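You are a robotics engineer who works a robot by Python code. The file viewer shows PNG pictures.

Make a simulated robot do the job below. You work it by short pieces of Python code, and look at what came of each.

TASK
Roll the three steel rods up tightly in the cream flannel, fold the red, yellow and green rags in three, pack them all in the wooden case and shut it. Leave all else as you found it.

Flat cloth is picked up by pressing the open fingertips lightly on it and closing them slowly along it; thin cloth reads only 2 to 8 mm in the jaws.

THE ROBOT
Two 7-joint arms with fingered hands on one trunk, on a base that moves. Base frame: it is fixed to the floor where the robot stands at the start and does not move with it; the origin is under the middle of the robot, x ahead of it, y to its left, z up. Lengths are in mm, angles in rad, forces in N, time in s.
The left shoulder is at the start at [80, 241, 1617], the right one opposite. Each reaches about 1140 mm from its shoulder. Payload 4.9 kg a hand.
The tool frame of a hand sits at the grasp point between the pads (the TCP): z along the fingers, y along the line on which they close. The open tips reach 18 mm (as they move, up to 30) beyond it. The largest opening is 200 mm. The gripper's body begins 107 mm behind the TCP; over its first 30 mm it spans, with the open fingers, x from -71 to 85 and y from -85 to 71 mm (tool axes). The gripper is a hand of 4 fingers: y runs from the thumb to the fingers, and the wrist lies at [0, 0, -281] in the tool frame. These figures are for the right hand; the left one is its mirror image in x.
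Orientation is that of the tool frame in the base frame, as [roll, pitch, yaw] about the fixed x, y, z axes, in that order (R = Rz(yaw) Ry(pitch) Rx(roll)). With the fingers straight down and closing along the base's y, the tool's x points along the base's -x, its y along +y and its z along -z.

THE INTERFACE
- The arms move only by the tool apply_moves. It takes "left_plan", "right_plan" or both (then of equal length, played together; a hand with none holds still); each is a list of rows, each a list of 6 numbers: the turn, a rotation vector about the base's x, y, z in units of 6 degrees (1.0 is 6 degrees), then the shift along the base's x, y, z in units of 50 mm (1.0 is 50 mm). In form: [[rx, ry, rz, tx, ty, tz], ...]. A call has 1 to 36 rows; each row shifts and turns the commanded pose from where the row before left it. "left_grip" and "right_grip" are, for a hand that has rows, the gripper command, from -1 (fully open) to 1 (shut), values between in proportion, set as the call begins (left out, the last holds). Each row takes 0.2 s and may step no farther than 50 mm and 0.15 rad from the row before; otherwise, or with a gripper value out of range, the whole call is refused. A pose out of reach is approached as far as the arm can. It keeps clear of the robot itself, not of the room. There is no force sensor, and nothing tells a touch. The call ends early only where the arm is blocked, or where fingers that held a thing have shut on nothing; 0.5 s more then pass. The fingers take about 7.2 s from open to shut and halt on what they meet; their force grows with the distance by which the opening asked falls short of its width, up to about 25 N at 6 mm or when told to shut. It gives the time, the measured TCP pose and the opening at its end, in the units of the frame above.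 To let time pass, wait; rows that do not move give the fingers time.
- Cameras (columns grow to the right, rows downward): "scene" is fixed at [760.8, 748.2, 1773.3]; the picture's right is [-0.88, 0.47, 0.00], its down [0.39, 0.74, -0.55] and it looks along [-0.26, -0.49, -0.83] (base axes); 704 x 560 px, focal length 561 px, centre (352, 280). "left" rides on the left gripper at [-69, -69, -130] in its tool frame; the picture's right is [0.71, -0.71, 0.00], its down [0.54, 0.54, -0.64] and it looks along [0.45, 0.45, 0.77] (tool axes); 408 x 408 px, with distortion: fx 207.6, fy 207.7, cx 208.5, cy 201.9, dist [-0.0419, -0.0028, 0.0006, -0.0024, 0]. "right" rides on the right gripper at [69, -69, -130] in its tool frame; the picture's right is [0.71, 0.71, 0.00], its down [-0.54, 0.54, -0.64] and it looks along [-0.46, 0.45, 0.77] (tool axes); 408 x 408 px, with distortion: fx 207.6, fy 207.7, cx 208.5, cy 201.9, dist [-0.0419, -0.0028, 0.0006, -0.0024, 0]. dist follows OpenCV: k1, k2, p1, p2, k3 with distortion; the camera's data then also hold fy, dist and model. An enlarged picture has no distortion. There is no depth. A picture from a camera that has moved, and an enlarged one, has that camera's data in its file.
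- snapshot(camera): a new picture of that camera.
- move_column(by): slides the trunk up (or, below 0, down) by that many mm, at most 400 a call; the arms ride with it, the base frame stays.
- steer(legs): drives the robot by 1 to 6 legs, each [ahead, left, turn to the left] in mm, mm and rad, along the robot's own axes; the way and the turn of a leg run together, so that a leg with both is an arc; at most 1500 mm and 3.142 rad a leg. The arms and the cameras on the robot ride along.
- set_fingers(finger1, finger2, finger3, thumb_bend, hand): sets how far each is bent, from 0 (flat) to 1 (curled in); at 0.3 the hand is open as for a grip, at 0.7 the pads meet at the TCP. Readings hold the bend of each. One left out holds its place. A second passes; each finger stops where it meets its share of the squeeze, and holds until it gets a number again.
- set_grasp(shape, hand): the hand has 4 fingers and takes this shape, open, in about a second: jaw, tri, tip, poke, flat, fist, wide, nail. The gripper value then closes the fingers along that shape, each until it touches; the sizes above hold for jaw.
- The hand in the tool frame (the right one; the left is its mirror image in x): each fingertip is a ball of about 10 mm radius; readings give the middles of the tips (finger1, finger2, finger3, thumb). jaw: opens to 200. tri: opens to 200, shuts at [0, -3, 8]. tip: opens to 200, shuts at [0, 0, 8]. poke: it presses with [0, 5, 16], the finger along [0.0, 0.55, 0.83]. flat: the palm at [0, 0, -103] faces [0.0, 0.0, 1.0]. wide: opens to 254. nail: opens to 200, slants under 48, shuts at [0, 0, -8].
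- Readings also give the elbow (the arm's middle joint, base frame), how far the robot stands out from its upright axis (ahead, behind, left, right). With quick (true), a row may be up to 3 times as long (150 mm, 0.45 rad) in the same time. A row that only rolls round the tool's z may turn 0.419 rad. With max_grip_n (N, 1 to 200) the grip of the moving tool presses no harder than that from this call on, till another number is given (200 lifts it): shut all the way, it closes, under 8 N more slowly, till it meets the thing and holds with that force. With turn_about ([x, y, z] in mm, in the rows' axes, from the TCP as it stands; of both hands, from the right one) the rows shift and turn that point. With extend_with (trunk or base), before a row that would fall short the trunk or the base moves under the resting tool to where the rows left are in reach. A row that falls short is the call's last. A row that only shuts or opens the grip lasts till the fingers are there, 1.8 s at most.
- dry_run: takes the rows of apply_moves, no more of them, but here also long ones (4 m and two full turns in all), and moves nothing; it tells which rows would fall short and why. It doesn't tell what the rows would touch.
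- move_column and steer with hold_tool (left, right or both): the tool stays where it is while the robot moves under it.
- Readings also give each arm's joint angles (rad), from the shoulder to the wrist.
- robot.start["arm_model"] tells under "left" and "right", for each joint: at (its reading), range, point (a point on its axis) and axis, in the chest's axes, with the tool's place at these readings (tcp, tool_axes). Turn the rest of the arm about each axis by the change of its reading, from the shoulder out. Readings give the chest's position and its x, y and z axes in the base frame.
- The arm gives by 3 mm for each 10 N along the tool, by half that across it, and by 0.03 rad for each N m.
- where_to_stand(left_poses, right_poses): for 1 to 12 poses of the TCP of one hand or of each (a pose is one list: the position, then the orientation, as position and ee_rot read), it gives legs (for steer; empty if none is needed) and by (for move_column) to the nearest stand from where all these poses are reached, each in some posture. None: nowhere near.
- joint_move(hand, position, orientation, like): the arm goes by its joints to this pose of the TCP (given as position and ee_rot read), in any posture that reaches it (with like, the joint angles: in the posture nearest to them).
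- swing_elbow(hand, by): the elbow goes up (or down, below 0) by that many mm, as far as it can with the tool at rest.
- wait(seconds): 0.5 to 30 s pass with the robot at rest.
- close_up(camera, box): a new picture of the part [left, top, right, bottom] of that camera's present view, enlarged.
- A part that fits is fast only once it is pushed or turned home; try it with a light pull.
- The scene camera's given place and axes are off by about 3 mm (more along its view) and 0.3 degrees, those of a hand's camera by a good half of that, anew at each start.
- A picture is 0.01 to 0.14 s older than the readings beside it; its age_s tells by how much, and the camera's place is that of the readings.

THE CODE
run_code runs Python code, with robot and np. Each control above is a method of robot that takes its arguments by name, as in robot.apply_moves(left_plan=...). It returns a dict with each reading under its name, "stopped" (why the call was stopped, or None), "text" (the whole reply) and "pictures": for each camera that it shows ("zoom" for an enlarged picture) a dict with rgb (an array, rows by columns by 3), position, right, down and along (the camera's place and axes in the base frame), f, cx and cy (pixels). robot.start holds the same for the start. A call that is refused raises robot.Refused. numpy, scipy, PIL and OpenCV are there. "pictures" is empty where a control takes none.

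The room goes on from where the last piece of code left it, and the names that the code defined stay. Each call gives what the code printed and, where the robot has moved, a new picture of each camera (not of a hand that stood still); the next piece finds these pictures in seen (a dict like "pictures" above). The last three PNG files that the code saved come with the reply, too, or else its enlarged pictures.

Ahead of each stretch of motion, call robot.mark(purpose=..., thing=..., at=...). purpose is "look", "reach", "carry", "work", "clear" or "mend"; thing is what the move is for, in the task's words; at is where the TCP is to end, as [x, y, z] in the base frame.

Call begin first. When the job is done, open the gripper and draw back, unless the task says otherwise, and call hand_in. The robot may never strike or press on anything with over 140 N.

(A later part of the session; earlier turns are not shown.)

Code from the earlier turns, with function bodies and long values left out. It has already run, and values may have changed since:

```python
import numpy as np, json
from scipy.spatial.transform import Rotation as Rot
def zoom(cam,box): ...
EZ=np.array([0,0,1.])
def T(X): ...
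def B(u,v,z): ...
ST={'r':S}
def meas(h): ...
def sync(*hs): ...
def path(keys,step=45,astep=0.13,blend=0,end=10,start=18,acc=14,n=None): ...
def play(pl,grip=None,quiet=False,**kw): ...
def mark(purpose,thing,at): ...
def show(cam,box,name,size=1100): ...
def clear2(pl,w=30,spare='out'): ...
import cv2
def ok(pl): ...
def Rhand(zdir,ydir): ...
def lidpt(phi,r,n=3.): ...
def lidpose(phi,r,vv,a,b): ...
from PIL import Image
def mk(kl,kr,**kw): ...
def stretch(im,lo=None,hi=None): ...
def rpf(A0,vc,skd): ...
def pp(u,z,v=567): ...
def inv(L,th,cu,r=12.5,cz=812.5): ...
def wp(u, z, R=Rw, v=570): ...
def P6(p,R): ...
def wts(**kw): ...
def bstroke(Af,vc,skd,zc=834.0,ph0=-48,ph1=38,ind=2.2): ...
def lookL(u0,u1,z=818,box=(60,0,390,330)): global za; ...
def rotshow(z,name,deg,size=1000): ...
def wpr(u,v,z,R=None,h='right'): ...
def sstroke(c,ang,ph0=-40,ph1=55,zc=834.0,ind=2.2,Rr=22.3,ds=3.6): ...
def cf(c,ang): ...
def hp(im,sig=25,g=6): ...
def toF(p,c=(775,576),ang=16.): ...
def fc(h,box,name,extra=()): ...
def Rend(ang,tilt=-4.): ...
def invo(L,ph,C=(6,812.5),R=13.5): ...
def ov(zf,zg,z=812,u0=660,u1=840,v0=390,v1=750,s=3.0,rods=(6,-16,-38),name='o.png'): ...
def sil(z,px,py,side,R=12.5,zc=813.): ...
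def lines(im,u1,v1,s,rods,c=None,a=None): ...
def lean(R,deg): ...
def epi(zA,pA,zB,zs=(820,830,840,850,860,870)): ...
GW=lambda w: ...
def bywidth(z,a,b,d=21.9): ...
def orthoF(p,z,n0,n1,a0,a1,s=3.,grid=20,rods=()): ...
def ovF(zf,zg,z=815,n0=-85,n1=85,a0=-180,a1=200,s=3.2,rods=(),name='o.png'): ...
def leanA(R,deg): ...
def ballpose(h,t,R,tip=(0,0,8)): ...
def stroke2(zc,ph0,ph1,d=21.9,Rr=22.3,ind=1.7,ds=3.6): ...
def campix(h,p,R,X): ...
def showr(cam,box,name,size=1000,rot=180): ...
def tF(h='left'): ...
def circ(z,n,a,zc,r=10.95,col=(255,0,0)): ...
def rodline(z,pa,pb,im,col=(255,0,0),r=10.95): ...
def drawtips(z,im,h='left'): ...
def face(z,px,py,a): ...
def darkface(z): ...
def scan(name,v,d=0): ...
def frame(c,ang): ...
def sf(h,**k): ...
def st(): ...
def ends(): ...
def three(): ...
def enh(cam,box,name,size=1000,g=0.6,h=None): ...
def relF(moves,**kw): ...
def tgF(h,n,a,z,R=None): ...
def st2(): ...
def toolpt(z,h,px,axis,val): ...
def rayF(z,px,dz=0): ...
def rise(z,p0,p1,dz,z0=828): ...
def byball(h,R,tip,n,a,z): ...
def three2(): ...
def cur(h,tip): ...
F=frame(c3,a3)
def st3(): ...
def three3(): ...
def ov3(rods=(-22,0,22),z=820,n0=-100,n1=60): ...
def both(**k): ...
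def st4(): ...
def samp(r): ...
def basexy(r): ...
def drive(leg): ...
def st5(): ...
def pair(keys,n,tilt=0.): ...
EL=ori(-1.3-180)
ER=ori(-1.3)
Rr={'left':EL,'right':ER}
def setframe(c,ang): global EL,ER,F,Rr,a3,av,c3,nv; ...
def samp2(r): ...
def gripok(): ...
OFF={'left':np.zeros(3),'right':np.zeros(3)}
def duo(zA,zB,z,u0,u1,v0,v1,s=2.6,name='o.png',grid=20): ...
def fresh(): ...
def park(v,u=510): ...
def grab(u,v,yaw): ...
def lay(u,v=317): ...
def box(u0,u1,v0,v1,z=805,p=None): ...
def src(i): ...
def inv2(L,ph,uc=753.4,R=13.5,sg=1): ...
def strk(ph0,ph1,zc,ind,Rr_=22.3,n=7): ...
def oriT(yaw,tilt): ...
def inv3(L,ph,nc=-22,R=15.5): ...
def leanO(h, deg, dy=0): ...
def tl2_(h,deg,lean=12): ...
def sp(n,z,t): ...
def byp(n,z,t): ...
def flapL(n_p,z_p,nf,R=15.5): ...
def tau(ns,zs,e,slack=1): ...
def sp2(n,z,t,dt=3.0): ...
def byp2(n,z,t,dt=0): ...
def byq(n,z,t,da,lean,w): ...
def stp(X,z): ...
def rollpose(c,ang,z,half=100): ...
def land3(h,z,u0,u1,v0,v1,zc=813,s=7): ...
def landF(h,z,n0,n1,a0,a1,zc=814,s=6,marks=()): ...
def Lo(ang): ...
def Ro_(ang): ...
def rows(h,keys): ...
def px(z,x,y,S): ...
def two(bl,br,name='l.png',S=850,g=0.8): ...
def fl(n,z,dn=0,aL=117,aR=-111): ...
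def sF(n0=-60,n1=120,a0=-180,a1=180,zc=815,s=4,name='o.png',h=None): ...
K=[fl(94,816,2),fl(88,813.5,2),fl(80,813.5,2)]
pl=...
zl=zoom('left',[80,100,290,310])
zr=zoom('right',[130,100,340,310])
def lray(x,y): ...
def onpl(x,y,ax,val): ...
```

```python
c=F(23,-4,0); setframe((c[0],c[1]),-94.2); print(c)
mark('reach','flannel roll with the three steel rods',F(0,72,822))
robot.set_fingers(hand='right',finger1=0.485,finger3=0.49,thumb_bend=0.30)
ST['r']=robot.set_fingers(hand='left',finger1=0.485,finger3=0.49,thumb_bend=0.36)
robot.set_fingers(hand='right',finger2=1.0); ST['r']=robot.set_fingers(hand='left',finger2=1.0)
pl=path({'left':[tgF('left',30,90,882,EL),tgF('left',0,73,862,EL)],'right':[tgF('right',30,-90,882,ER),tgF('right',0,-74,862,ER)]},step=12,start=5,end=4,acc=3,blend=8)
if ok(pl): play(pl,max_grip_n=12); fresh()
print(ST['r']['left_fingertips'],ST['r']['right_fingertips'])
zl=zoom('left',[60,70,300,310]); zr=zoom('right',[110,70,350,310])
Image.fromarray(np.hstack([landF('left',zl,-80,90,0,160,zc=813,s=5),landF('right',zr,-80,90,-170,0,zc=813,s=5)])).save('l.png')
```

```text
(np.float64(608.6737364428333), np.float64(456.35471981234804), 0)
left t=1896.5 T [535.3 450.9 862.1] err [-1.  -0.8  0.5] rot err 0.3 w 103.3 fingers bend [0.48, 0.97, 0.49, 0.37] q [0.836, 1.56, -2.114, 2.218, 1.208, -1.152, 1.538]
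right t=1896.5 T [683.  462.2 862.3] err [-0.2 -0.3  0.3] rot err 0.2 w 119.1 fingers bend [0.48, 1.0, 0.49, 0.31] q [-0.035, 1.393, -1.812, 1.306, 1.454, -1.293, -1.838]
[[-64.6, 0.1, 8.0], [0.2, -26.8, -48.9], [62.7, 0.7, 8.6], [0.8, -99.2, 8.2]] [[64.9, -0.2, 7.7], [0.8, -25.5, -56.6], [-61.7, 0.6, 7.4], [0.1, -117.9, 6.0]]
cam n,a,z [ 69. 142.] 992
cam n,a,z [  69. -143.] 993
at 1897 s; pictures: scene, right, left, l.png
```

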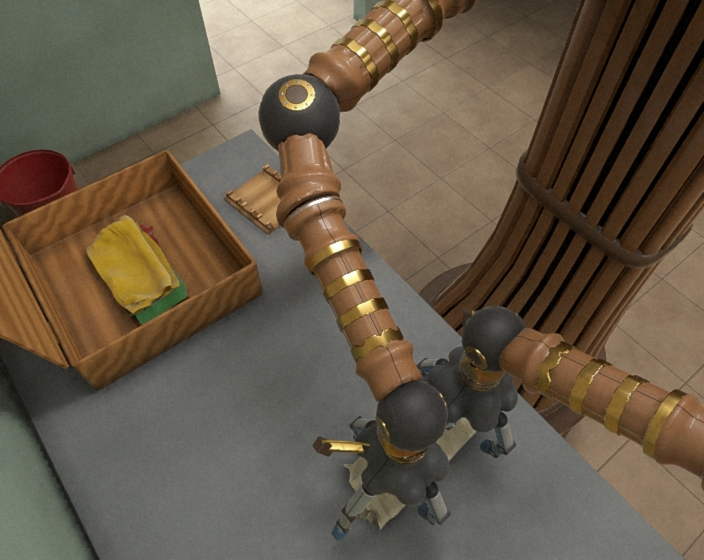

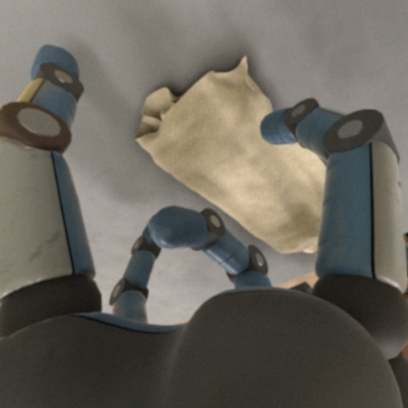

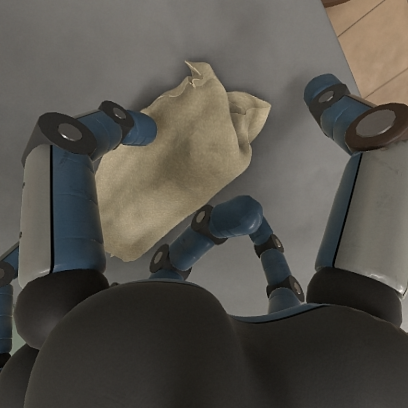

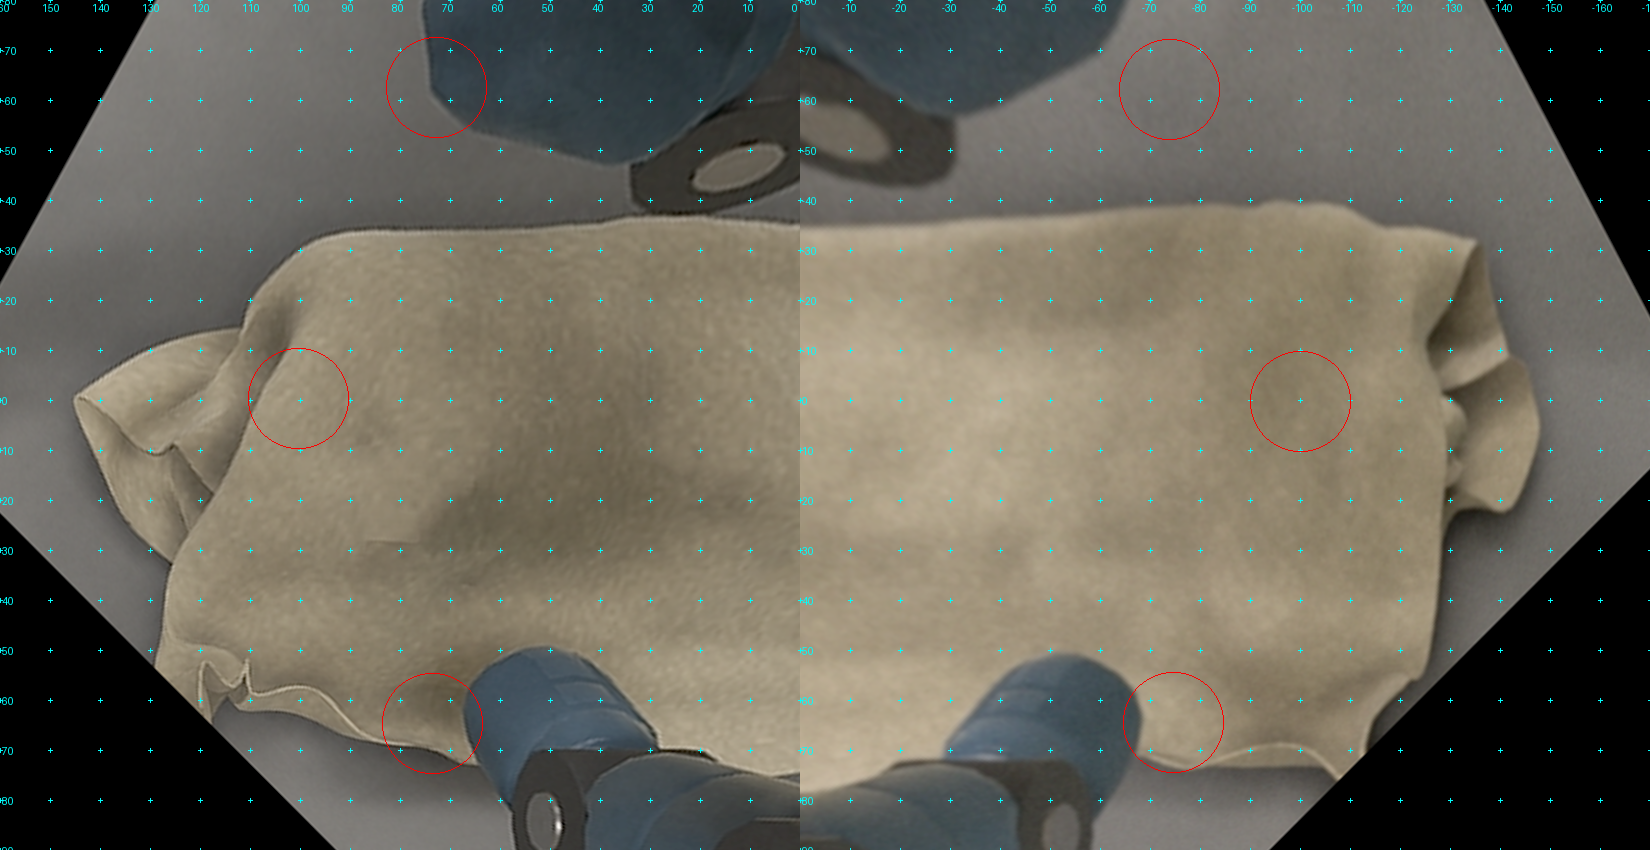

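```python
pl=path({'left':[tgF('left',3,72,823,EL)],'right':[tgF('right',2,-74,823,ER)]},step=14,start=8,end=4,acc=4)
if ok(pl): play(pl,quiet=True,max_grip_n=12); st4()
both(finger1=0.62,finger3=0.62); ST['r']=robot.wait(seconds=1.0); st4()
zl=zoom('left',[60,70,300,310]); zr=zoom('right',[110,70,350,310])
Image.fromarray(np.hstack([landF('left',zl,-70,80,0,160,zc=813,s=5),landF('right',zr,-70,80,-170,0,zc=813,s=5)])).save('l.png')
```

```text
1898.0 l TCP [  2.8  71.8 822.6] err [-0.2 -0.2 -0.4] [0.48, 1.0, 0.49, 0.37] near [ 67.4  71.8 814.7] thumb [  1.8 171.  814.4] far [-59.9  70.9 813.9] defl -0.1 99.2 -0.7
1898.0 r TCP [  2.8 -74.2 823.2] err [ 0.8 -0.2  0.2] [0.48, 1.0, 0.49, 0.31] near [ 67.7 -74.4 815.5] thumb [   3.  -192.1  817. ] far [-58.9 -73.7 815.8] defl 0.2 117.9 -0.6
   ends near 146.2 mid 363.1 far 144.6
1901.7 l TCP [  2.1  71.8 823. ] err [-0.9 -0.2  0. ] [0.56, 1.0, 0.57, 0.37] near [ 44.2  71.5 812.4] thumb [  1.1 171.  814.8] far [-37.9  72.6 812.2] defl -0.4 99.2 0.9
1901.7 r TCP [  2.5 -74.4 823.3] err [ 0.5 -0.4  0.3] [0.57, 1.0, 0.57, 0.31] near [ 43.7 -73.6 812. ] thumb [   2.7 -192.3  817.1] far [-37.7 -75.3 812.3] defl -0.7 117.9 0.9
   ends near 145.1 mid 363.3 far 147.9
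cam n,a,z [ 71. 141.] 953
cam n,a,z [  72. -143.] 954
at 1902 s; pictures: scene, right, left, l.png
```

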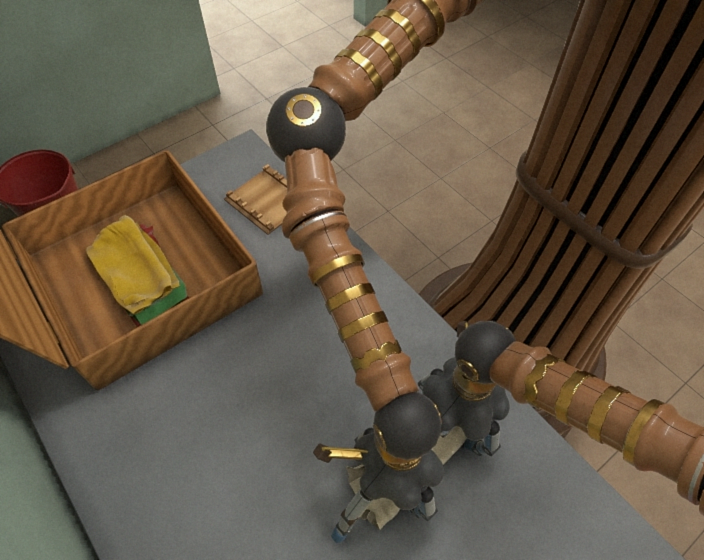

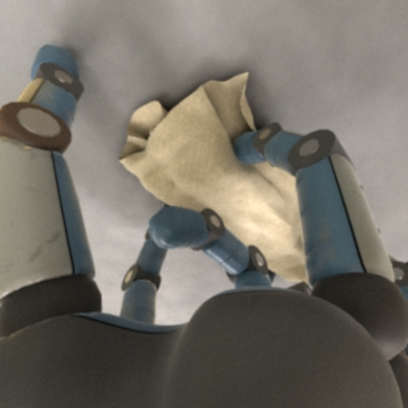

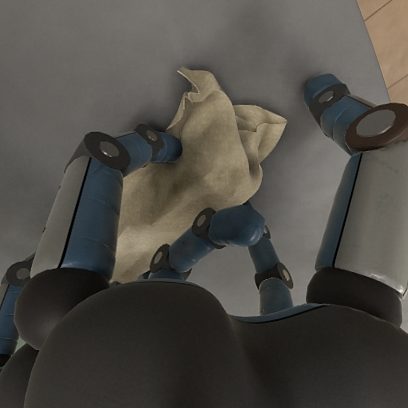

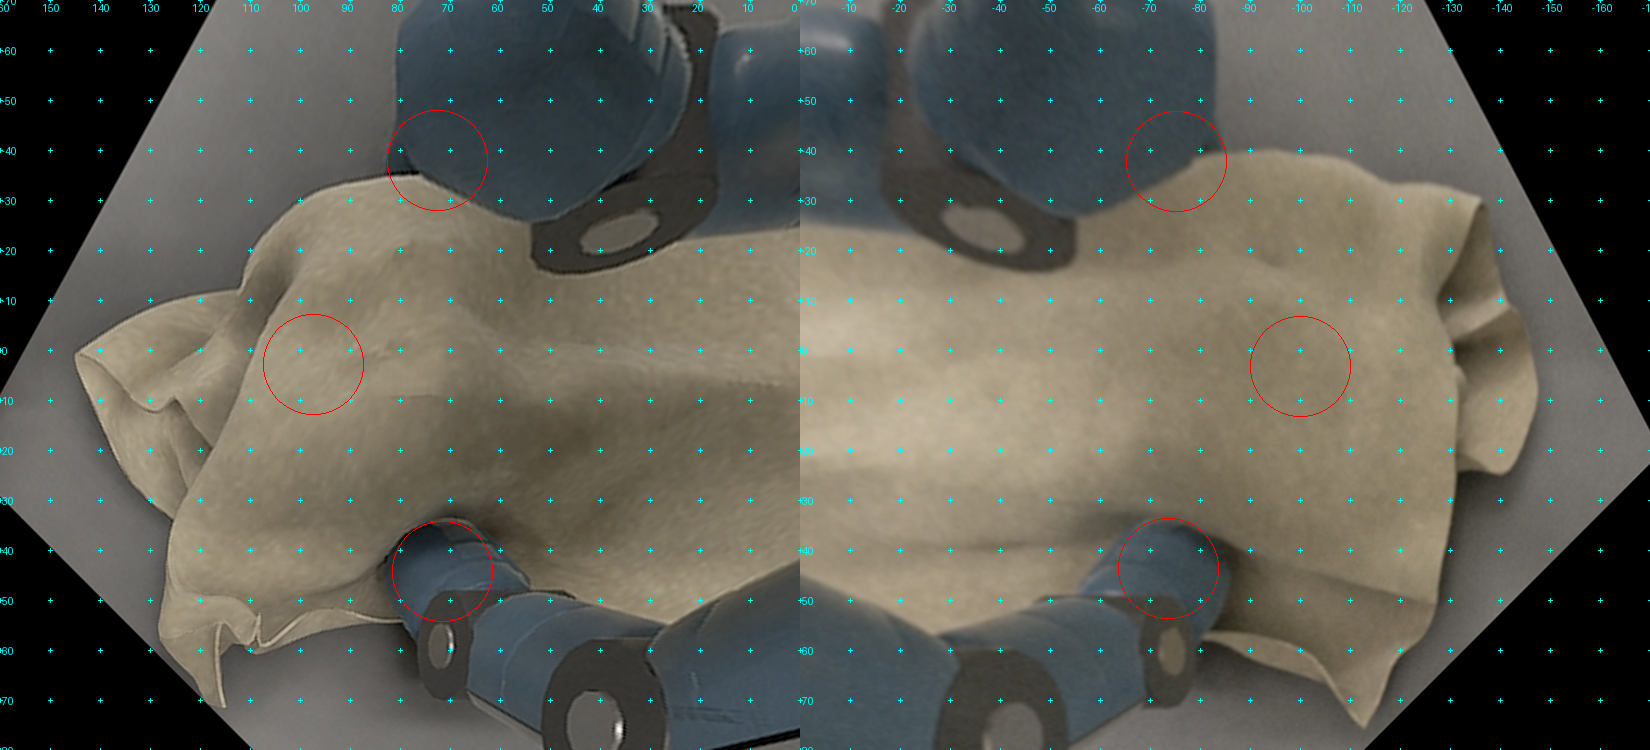

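```python
mark('carry','flannel roll with the three steel rods',F(3,242,823))
pl=relF({'left':[(0,30,0.5)],'right':[(0,30,0.5)]},step=8,start=3,end=4,acc=2)
if ok(pl): play(pl,quiet=True); st4()
zl=zoom('left',[60,70,300,310]); zr=zoom('right',[110,70,350,310])
Image.fromarray(np.hstack([landF('left',zl,-70,80,30,190,zc=813,s=5),landF('right',zr,-70,80,-140,30,zc=813,s=5)])).save('l.png')
```

```text
1903.6 l TCP [  2.7 101.8 823.3] err [-0.3 -0.2 -0.2] [0.56, 1.0, 0.57, 0.37] near [ 44.7 100.6 812.4] thumb [  1.7 201.  815.1] far [-37.4 102.6 812.4] defl -1.3 99.2 0.9
1903.6 r TCP [  2.3 -44.2 823.5] err [ 0.3 -0.2  0. ] [0.57, 1.0, 0.57, 0.31] near [ 43.1 -45.2 812.4] thumb [   2.5 -162.1  817.6] far [-37.4 -43.  811.5] defl 1.0 117.9 -1.3
   ends near 145.8 mid 363.1 far 145.6
cam n,a,z [ 71. 170.] 954
cam n,a,z [  72. -112.] 955
at 1904 s; pictures: scene, right, left, l.png
```

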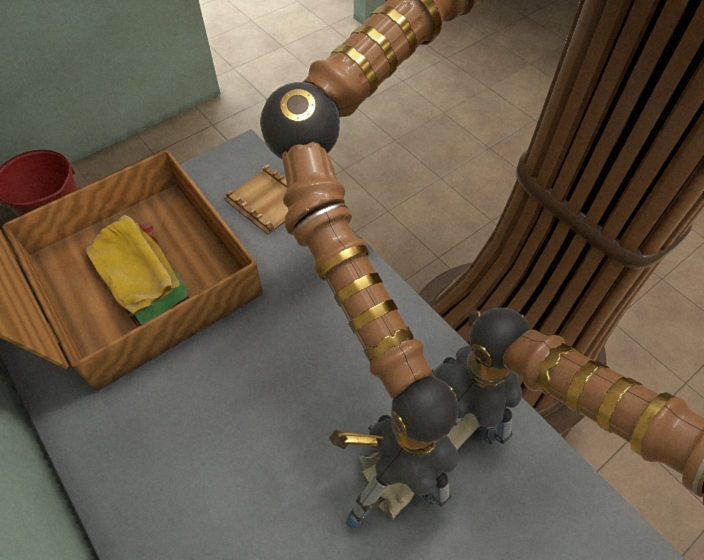

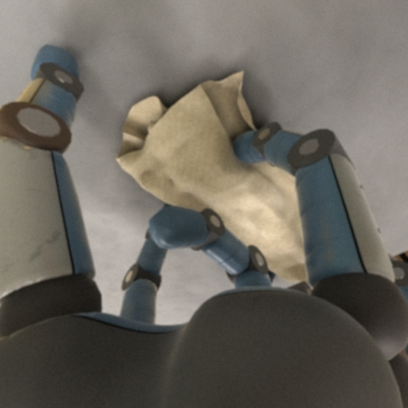

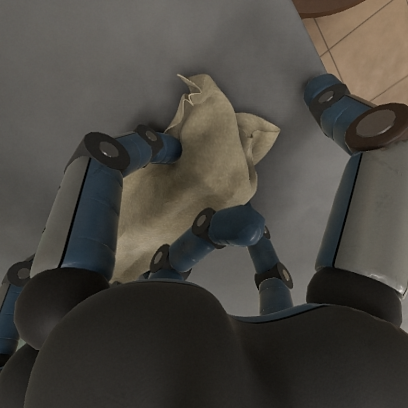

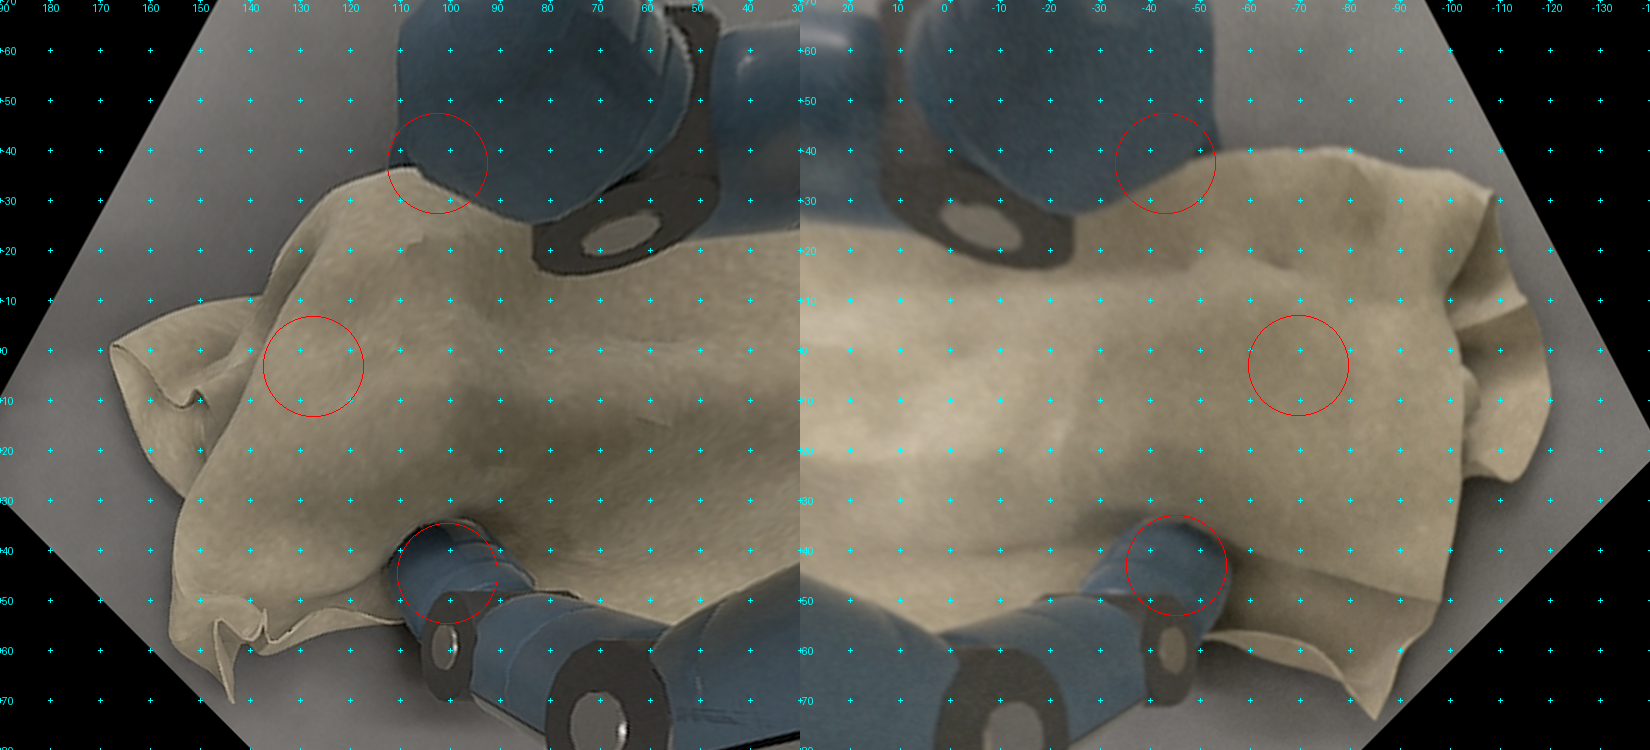

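```python
r=drive([-130,-9.5,0]); sync('left','right')
for h in OFF: OFF[h]=np.zeros(3)
st4(); print(T(meas('left')[0]),T(meas('right')[0]))
zl=zoom('left',[60,70,300,310]); zr=zoom('right',[110,70,350,310])
Image.fromarray(np.hstack([landF('left',zl,-70,80,160,320,zc=813,s=5),landF('right',zr,-70,80,-10,160,zc=813,s=5)])).save('l.png')
sF(-90,90,-20,330,zc=801);
```

```text
steer None [-87.5 256.7] 0.17
1905.6 l TCP [  2.  231.9 823.7] err [0. 0. 0.] [0.56, 1.0, 0.57, 0.37] near [ 43.8 231.8 812.2] thumb [  1.  331.1 815.3] far [-37.9 232.5 813.4] defl -0.2 99.2 0.7
1905.6 r TCP [  1.9  85.8 823.6] err [0. 0. 0.] [0.56, 1.0, 0.57, 0.31] near [ 43.6  85.5 812.4] thumb [  2.1 -32.1 817.7] far [-37.2  85.9 812.2] defl 0.3 117.9 -0.1
   ends near 146.3 mid 363.2 far 146.6
[377.5 437.4 823.7] [523.2 448.1 823.6]
cam n,a,z [ 71. 300.] 954
cam n,a,z [72. 17.] 954
cam n,a,z [-129. -280.] 1773
at 1906 s; pictures: scene, right, left, l.png, o.png
```

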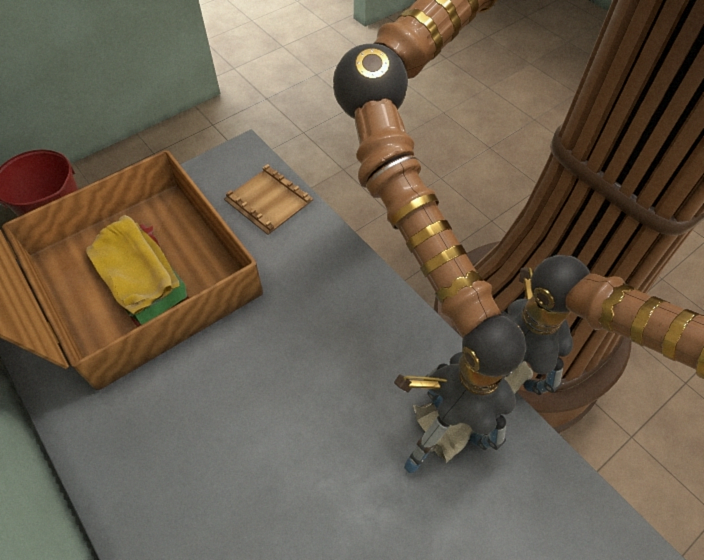

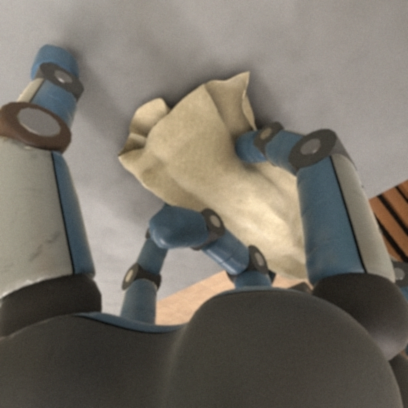

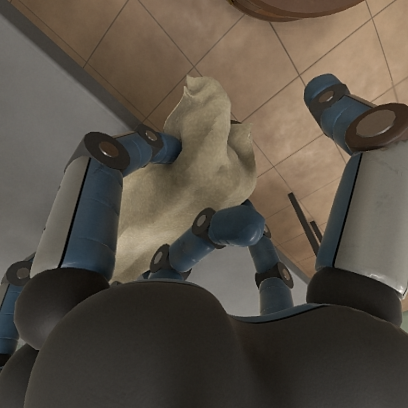

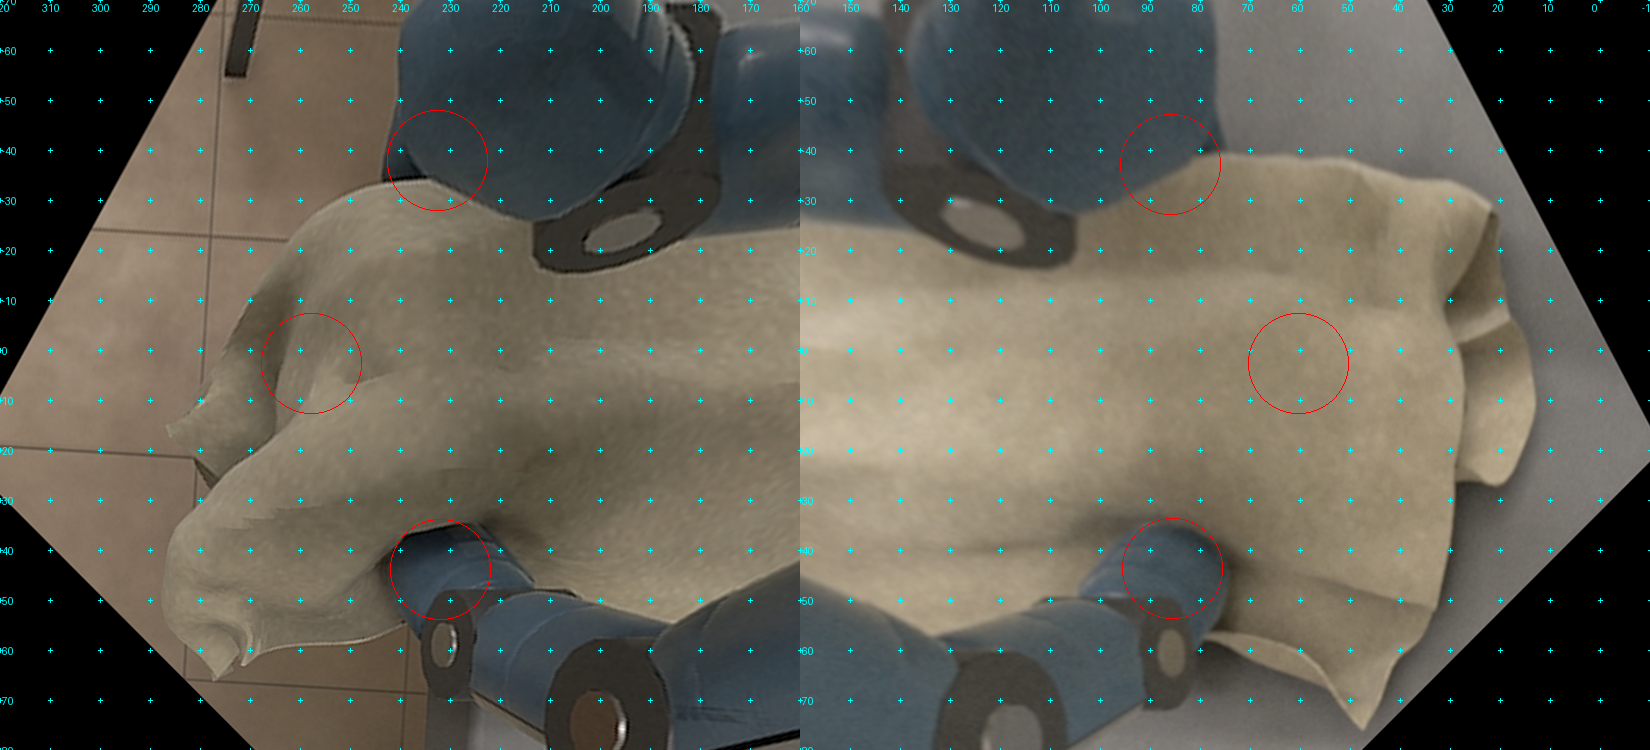

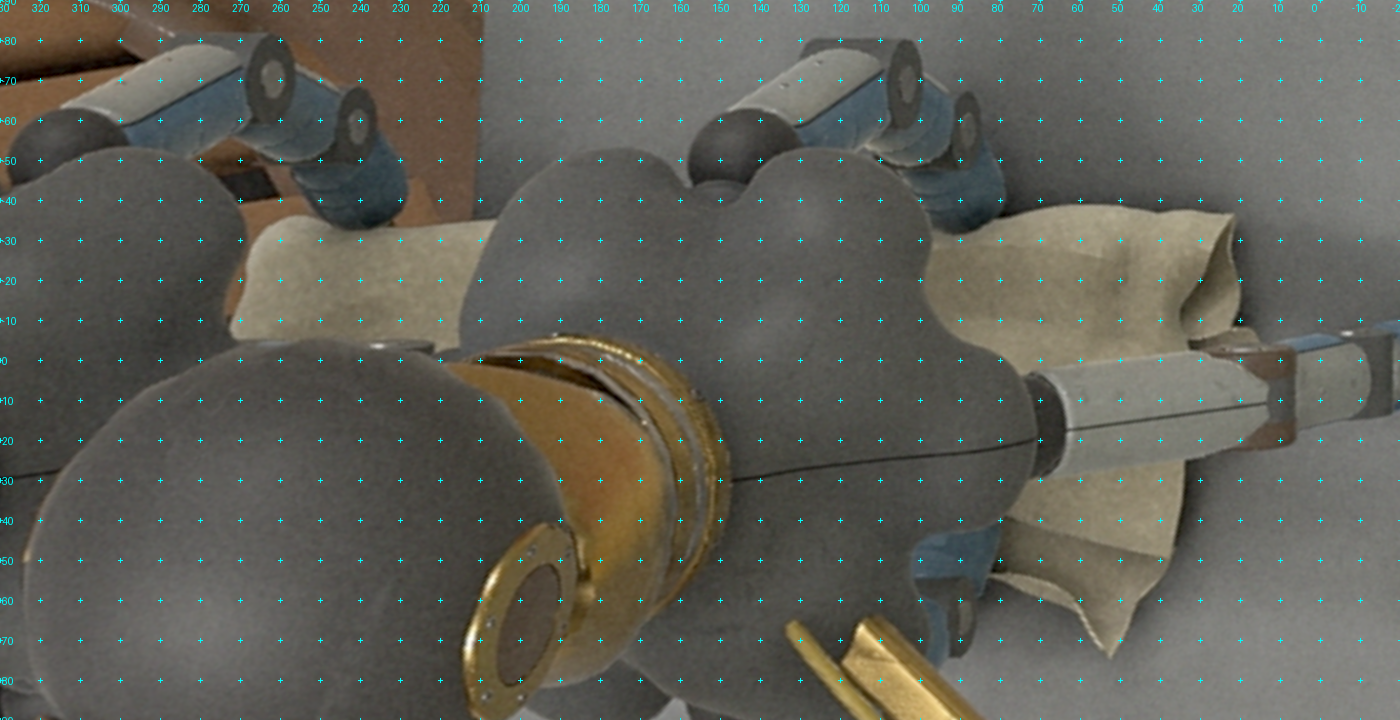

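```python
pl=relF({'left':[(0,19,0)],'right':[(0,19,0)]},step=7,start=3,end=3,acc=2)
if ok(pl): play(pl,quiet=True); st4()
robot.set_fingers(hand='right',finger1=0.50,finger3=0.53,thumb_bend=0.0)
ST['r']=robot.set_fingers(hand='left',finger1=0.535,finger3=0.545)
st4()
def tout(h,deg):
    """hand orientation with its top tilted outward (thumb side) by deg"""
    R=Rr[h]; out=-R.apply([0,1,0]); return Rot.from_rotvec(np.cross(EZ,out)*np.radians(deg))*R
def bp(h,n,a,zb,deg=0):
    R=tout(h,deg); return (B(*F(n,a,zb))-R.apply([0,0,8])-OFF[h],R)
zl=zoom('left',[60,70,300,310]); zr=zoom('right',[110,70,350,310])
Image.fromarray(np.hstack([landF('left',zl,-70,80,180,340,zc=813,s=5),landF('right',zr,-70,80,10,180,zc=813,s=5)])).save('l.png')
```

```text
1907.1 l TCP [  2.  250.2 823.6] err [ 0.  -0.7 -0.1] [0.56, 1.0, 0.57, 0.37] near [ 44.4 249.5 813. ] thumb [  1.  349.4 815.4] far [-37.4 250.6 812.4] defl -0.8 99.2 0.5
1907.1 r TCP [  1.9 104.  823.7] err [-0.1 -0.8  0.1] [0.56, 1.0, 0.57, 0.31] near [ 43.6 103.8 812.6] thumb [  2.1 -13.9 817.5] far [-37.2 102.  812.9] defl 0.3 117.9 2.0
   ends near 145.7 mid 363.3 far 148.6
1909.7 l TCP [  2.2 250.6 823.6] err [ 0.3 -0.4 -0.1] [0.53, 1.0, 0.54, 0.37] near [ 54.4 250.7 816. ] thumb [  1.2 349.8 815.4] far [-46.9 250.2 815.7] defl -0.0 99.2 -0.2
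1909.7 r TCP [  1.9 103.9 823.7] err [-0.  -0.9  0.1] [0.5, 1.0, 0.53, 0.12] near [ 61.4 104.4 815. ] thumb [  2.1 -47.8 843. ] far [-50.3 104.  816.1] defl -0.4 151.7 -0.1
   ends near 146.5 mid 398.6 far 146.2
cam n,a,z [ 71. 319.] 954
cam n,a,z [71. 36.] 955
at 1910 s; pictures: scene, right, left, l.png
```

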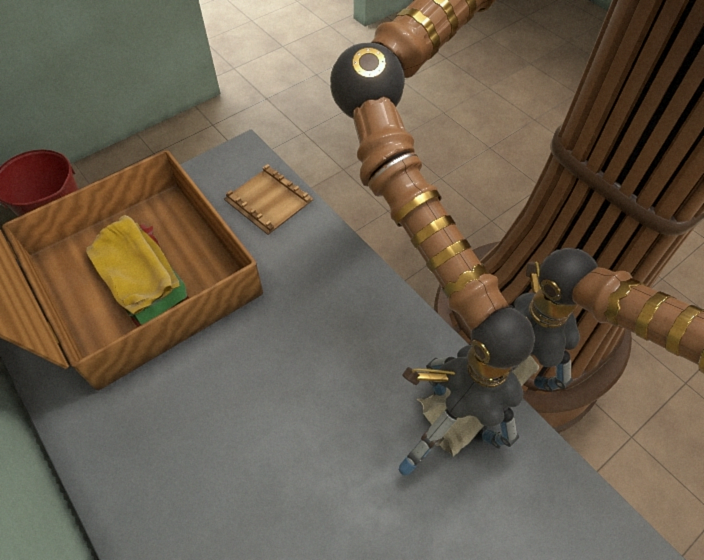

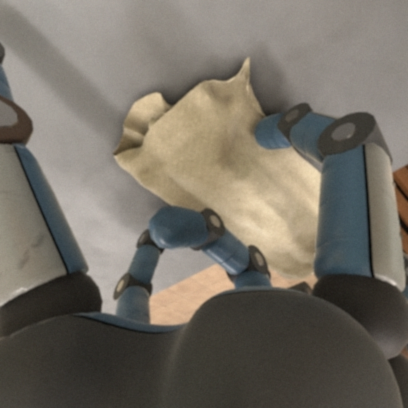

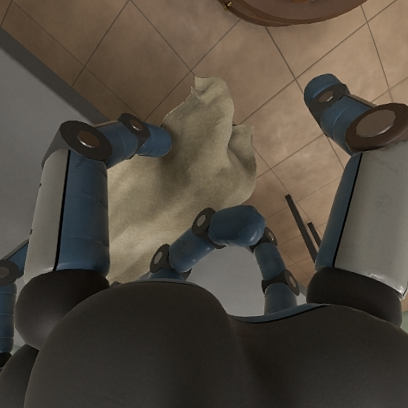

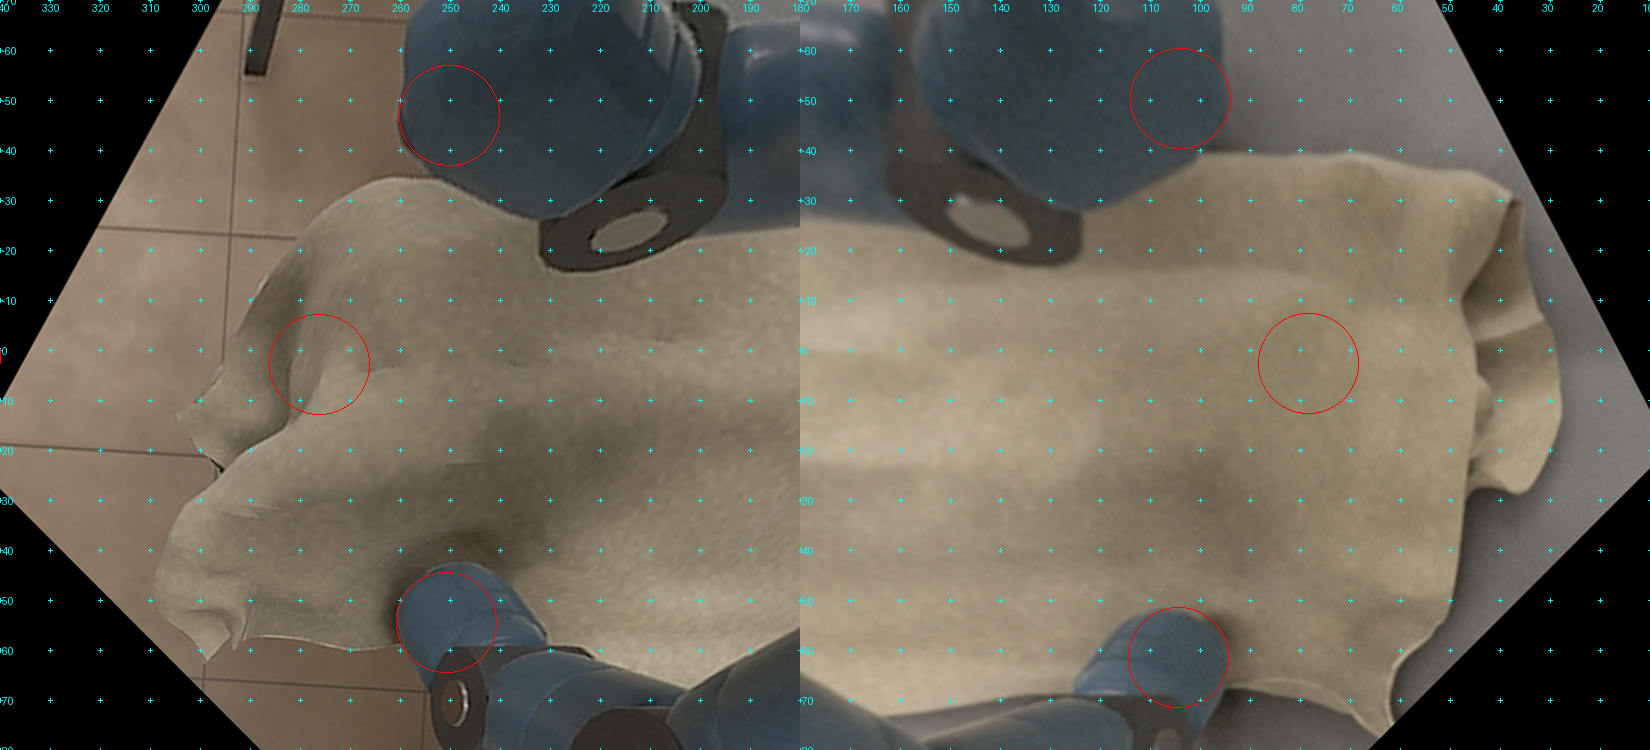

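```python
fresh()
mark('reach','flannel roll with the three steel rods',F(3,243,796))
pl=path({'left':[bp('left',2.5,245,811),bp('left',2.5,243.5,800),bp('left',2.5,243.5,789)],'right':[bp('right',2,104,817,5),bp('right',2,104,817,8),bp('right',2,104,817,8)]},step=7,start=4,end=3,acc=2,blend=2,astep=0.04)
print(clear2(pl))
if ok(pl): play(pl,quiet=True,max_grip_n=200); st4(); print(ST['r']['right_fingertips'])
two([70,50,290,270],[110,50,370,310]);
```

```text
[-1, 0, 1, 2, 4, 5, 5]
1911.7 l TCP [  2.3 244.  796.7] err [-0.2  0.5 -0.3] [0.53, 1.0, 0.54, 0.37] near [ 54.4 244.1 789.1] thumb [  2.3 341.3 788.6] far [-48.9 244.2 789. ] defl -0.0 97.3 0.4
1911.7 r TCP [  2.4 103.5 824.2] err [ 0.4  0.6 -0.7] [0.5, 1.0, 0.53, 0.13] near [ 61.9 105.1 815.5] thumb [  3.3 -48.5 821.3] far [-49.8 104.6 816.8] defl -0.4 150.9 -0.1
   ends near 141.7 mid 391.2 far 142.3
[[59.5, 0.4, 8.8], [0.8, -25.5, -56.6], [-52.2, 0.1, 7.5], [0.8, -150.9, -18.3]]
at 1912 s; pictures: scene, right, left, l.png
```

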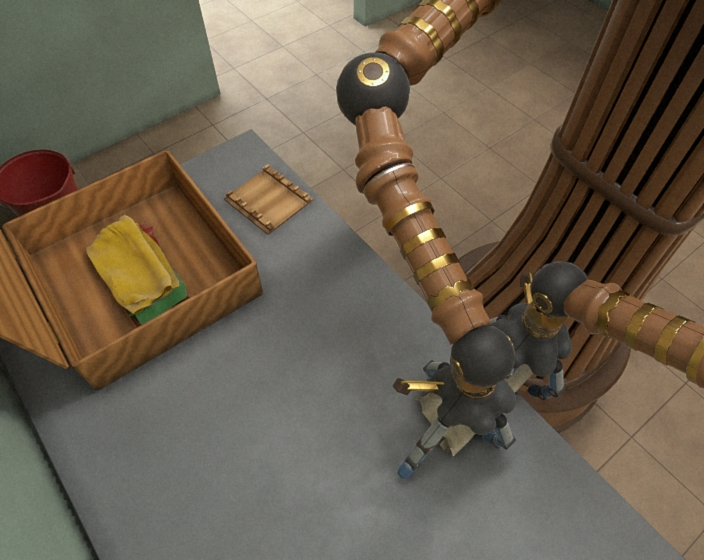

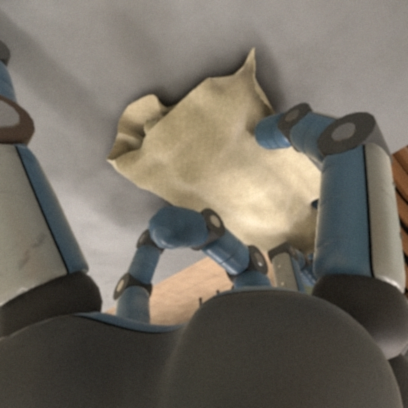

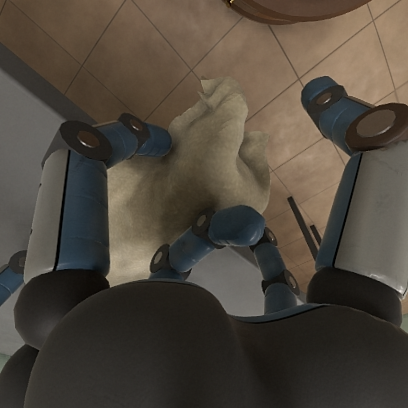

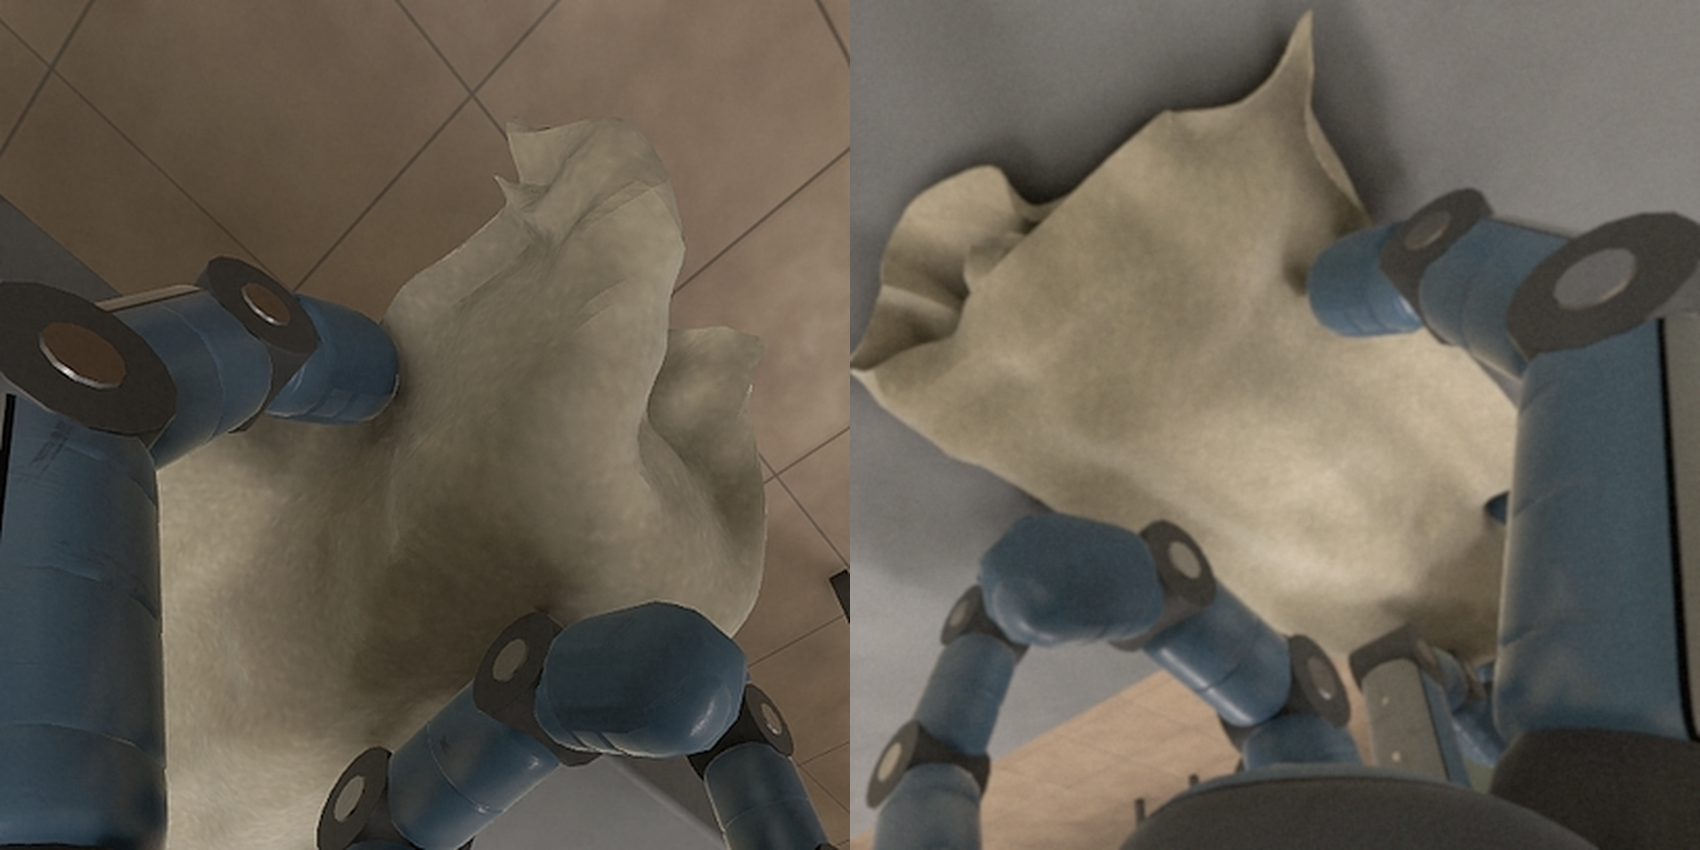

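```python
ST['r']=robot.set_fingers(hand='left',finger1=0.70,finger3=0.70); st4()
ST['r']=robot.wait(seconds=0.8); st4(); print(ST['r']['left_fingertips'])
two([70,50,290,270],[110,50,370,310]);
```

```text
1913.0 l TCP [  2.3 243.4 796.9] err [-0.2 -0.1 -0.1] [0.59, 1.0, 0.6, 0.37] near [ 38.3 243.6 784.7] thumb [  2.4 340.8 788.8] far [-29.  243.5 784.3] defl 0.1 97.3 0.1
1913.0 r TCP [  2.5 103.5 824.2] err [ 0.5  0.6 -0.7] [0.5, 1.0, 0.53, 0.13] near [ 62.  105.1 815.5] thumb [  3.4 -48.5 821.3] far [-49.7 104.6 816.8] defl -0.4 150.9 -0.1
   ends near 143.8 mid 390.7 far 144.1
1913.9 l TCP [  2.3 243.5 796.5] err [-0.2  0.  -0.5] [0.61, 1.0, 0.62, 0.37] near [ 28.8 243.7 782.3] thumb [  2.3 340.9 788.4] far [-21.4 243.3 784.2] defl 0.1 97.3 -0.2
1913.9 r TCP [  2.5 103.5 824.1] err [ 0.5  0.6 -0.8] [0.5, 1.0, 0.53, 0.13] near [ 62.  105.1 815.4] thumb [  3.4 -48.5 821.2] far [-49.7 104.6 816.7] defl -0.4 150.9 -0.1
   ends near 146.3 mid 390.8 far 145.2
[[-26.5, -0.1, 14.3], [-0.8, -25.6, -56.3], [23.7, 0.2, 12.3], [-0.3, -97.3, 8.1]]
at 1914 s; pictures: scene, left, l.png
```

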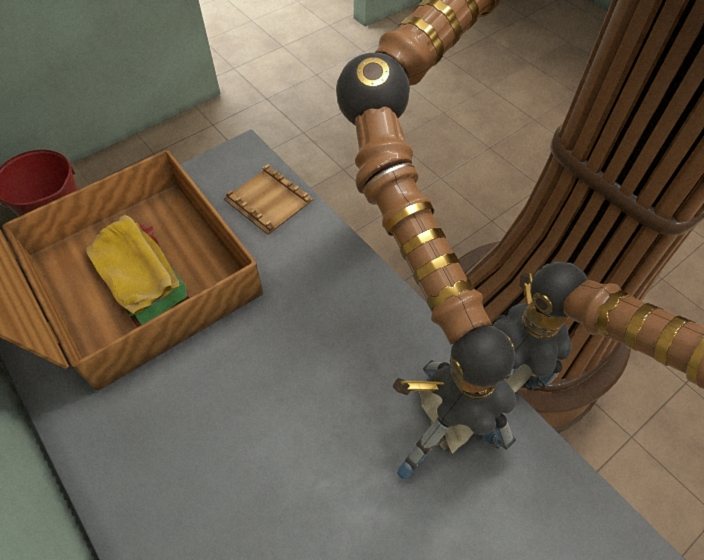

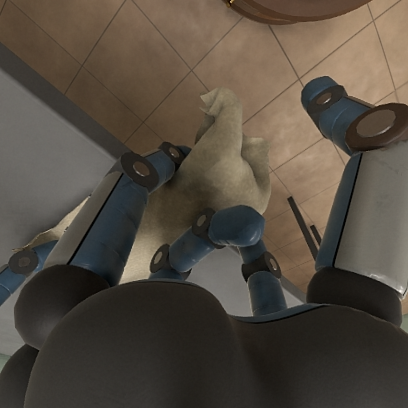

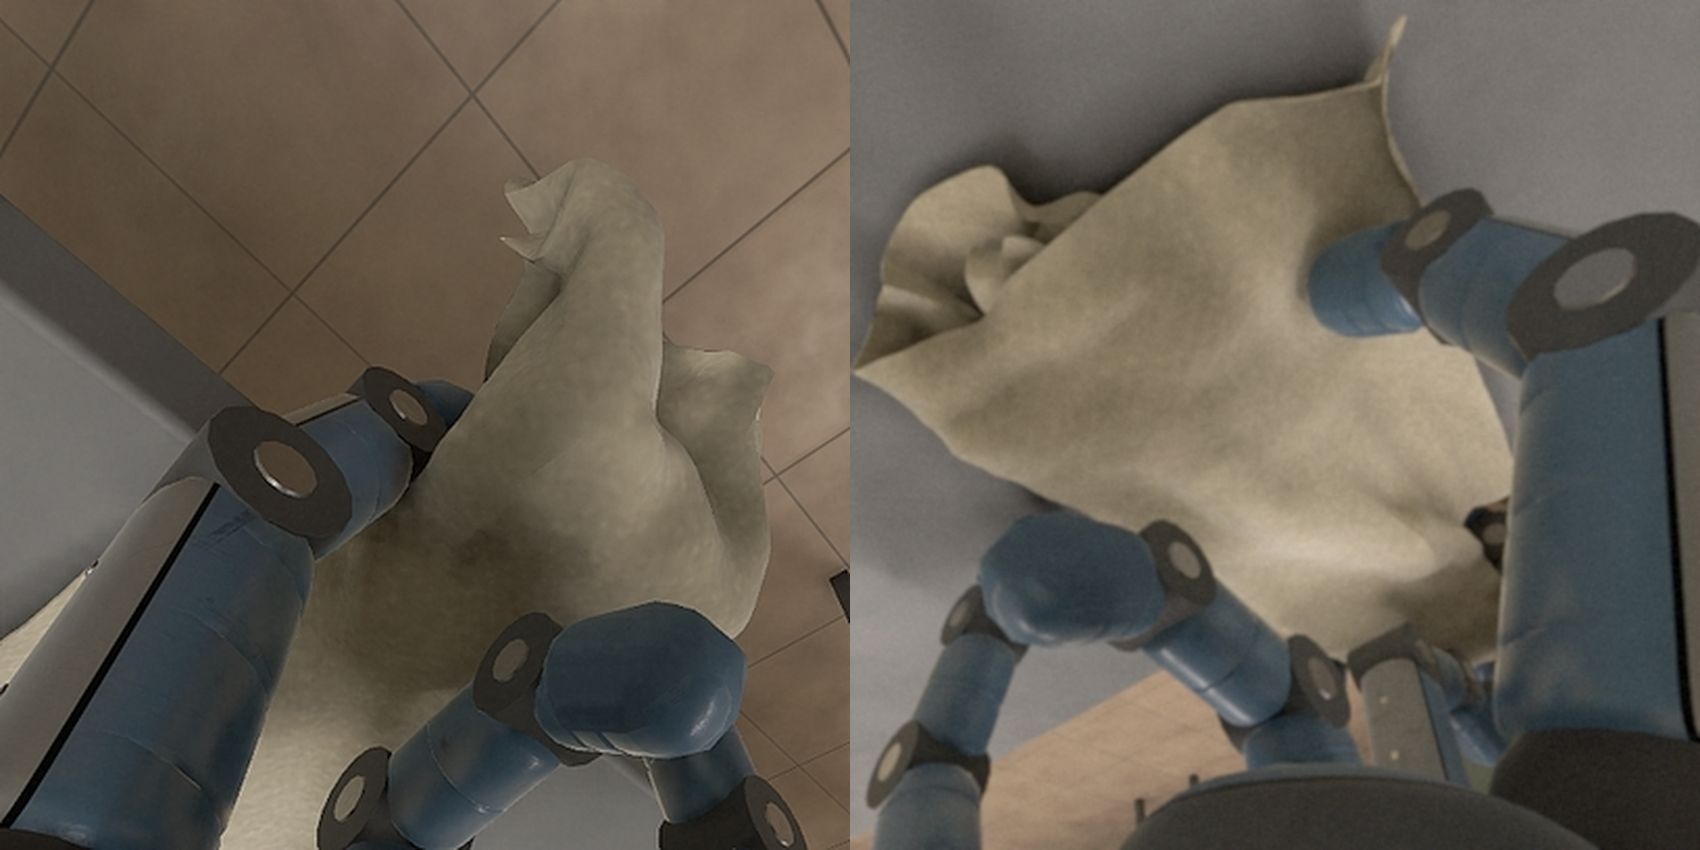

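```python
mark('carry','flannel roll with the three steel rods',F(3,233,856))
pl=path({'left':[bp('left',2.5,243,802),bp('left',2.5,241.5,816)]},step=4,start=2,end=3,acc=1)
if ok(pl): play(pl,quiet=True); st4(); print(ST['r']['left_fingertips'])
two([70,50,290,270],[110,50,370,310]);
show('scene',[420,340,580,470],'s.png',1000);
```

```text
1916.2 l TCP [  2.1 241.6 823.2] err [-0.4  0.1 -0.8] [0.61, 1.0, 0.63, 0.37] near [ 28.7 241.7 809. ] thumb [  2.2 338.9 815.1] far [-20.6 242.1 809.3] defl 0.1 97.3 0.6
1916.2 r TCP [  2.5 103.5 824.1] err [ 0.5  0.6 -0.8] [0.5, 1.0, 0.53, 0.13] near [ 62.  105.1 815.4] thumb [  3.4 -48.5 821.2] far [-49.7 104.6 816.7] defl -0.4 150.9 -0.1
   ends near 140.7 mid 387.4 far 140.7
[[-26.5, -0.1, 14.3], [-0.8, -25.6, -56.3], [22.8, -0.6, 13.9], [-0.3, -97.3, 8.1]]
at 1916 s; pictures: scene, left, l.png, s.png
```

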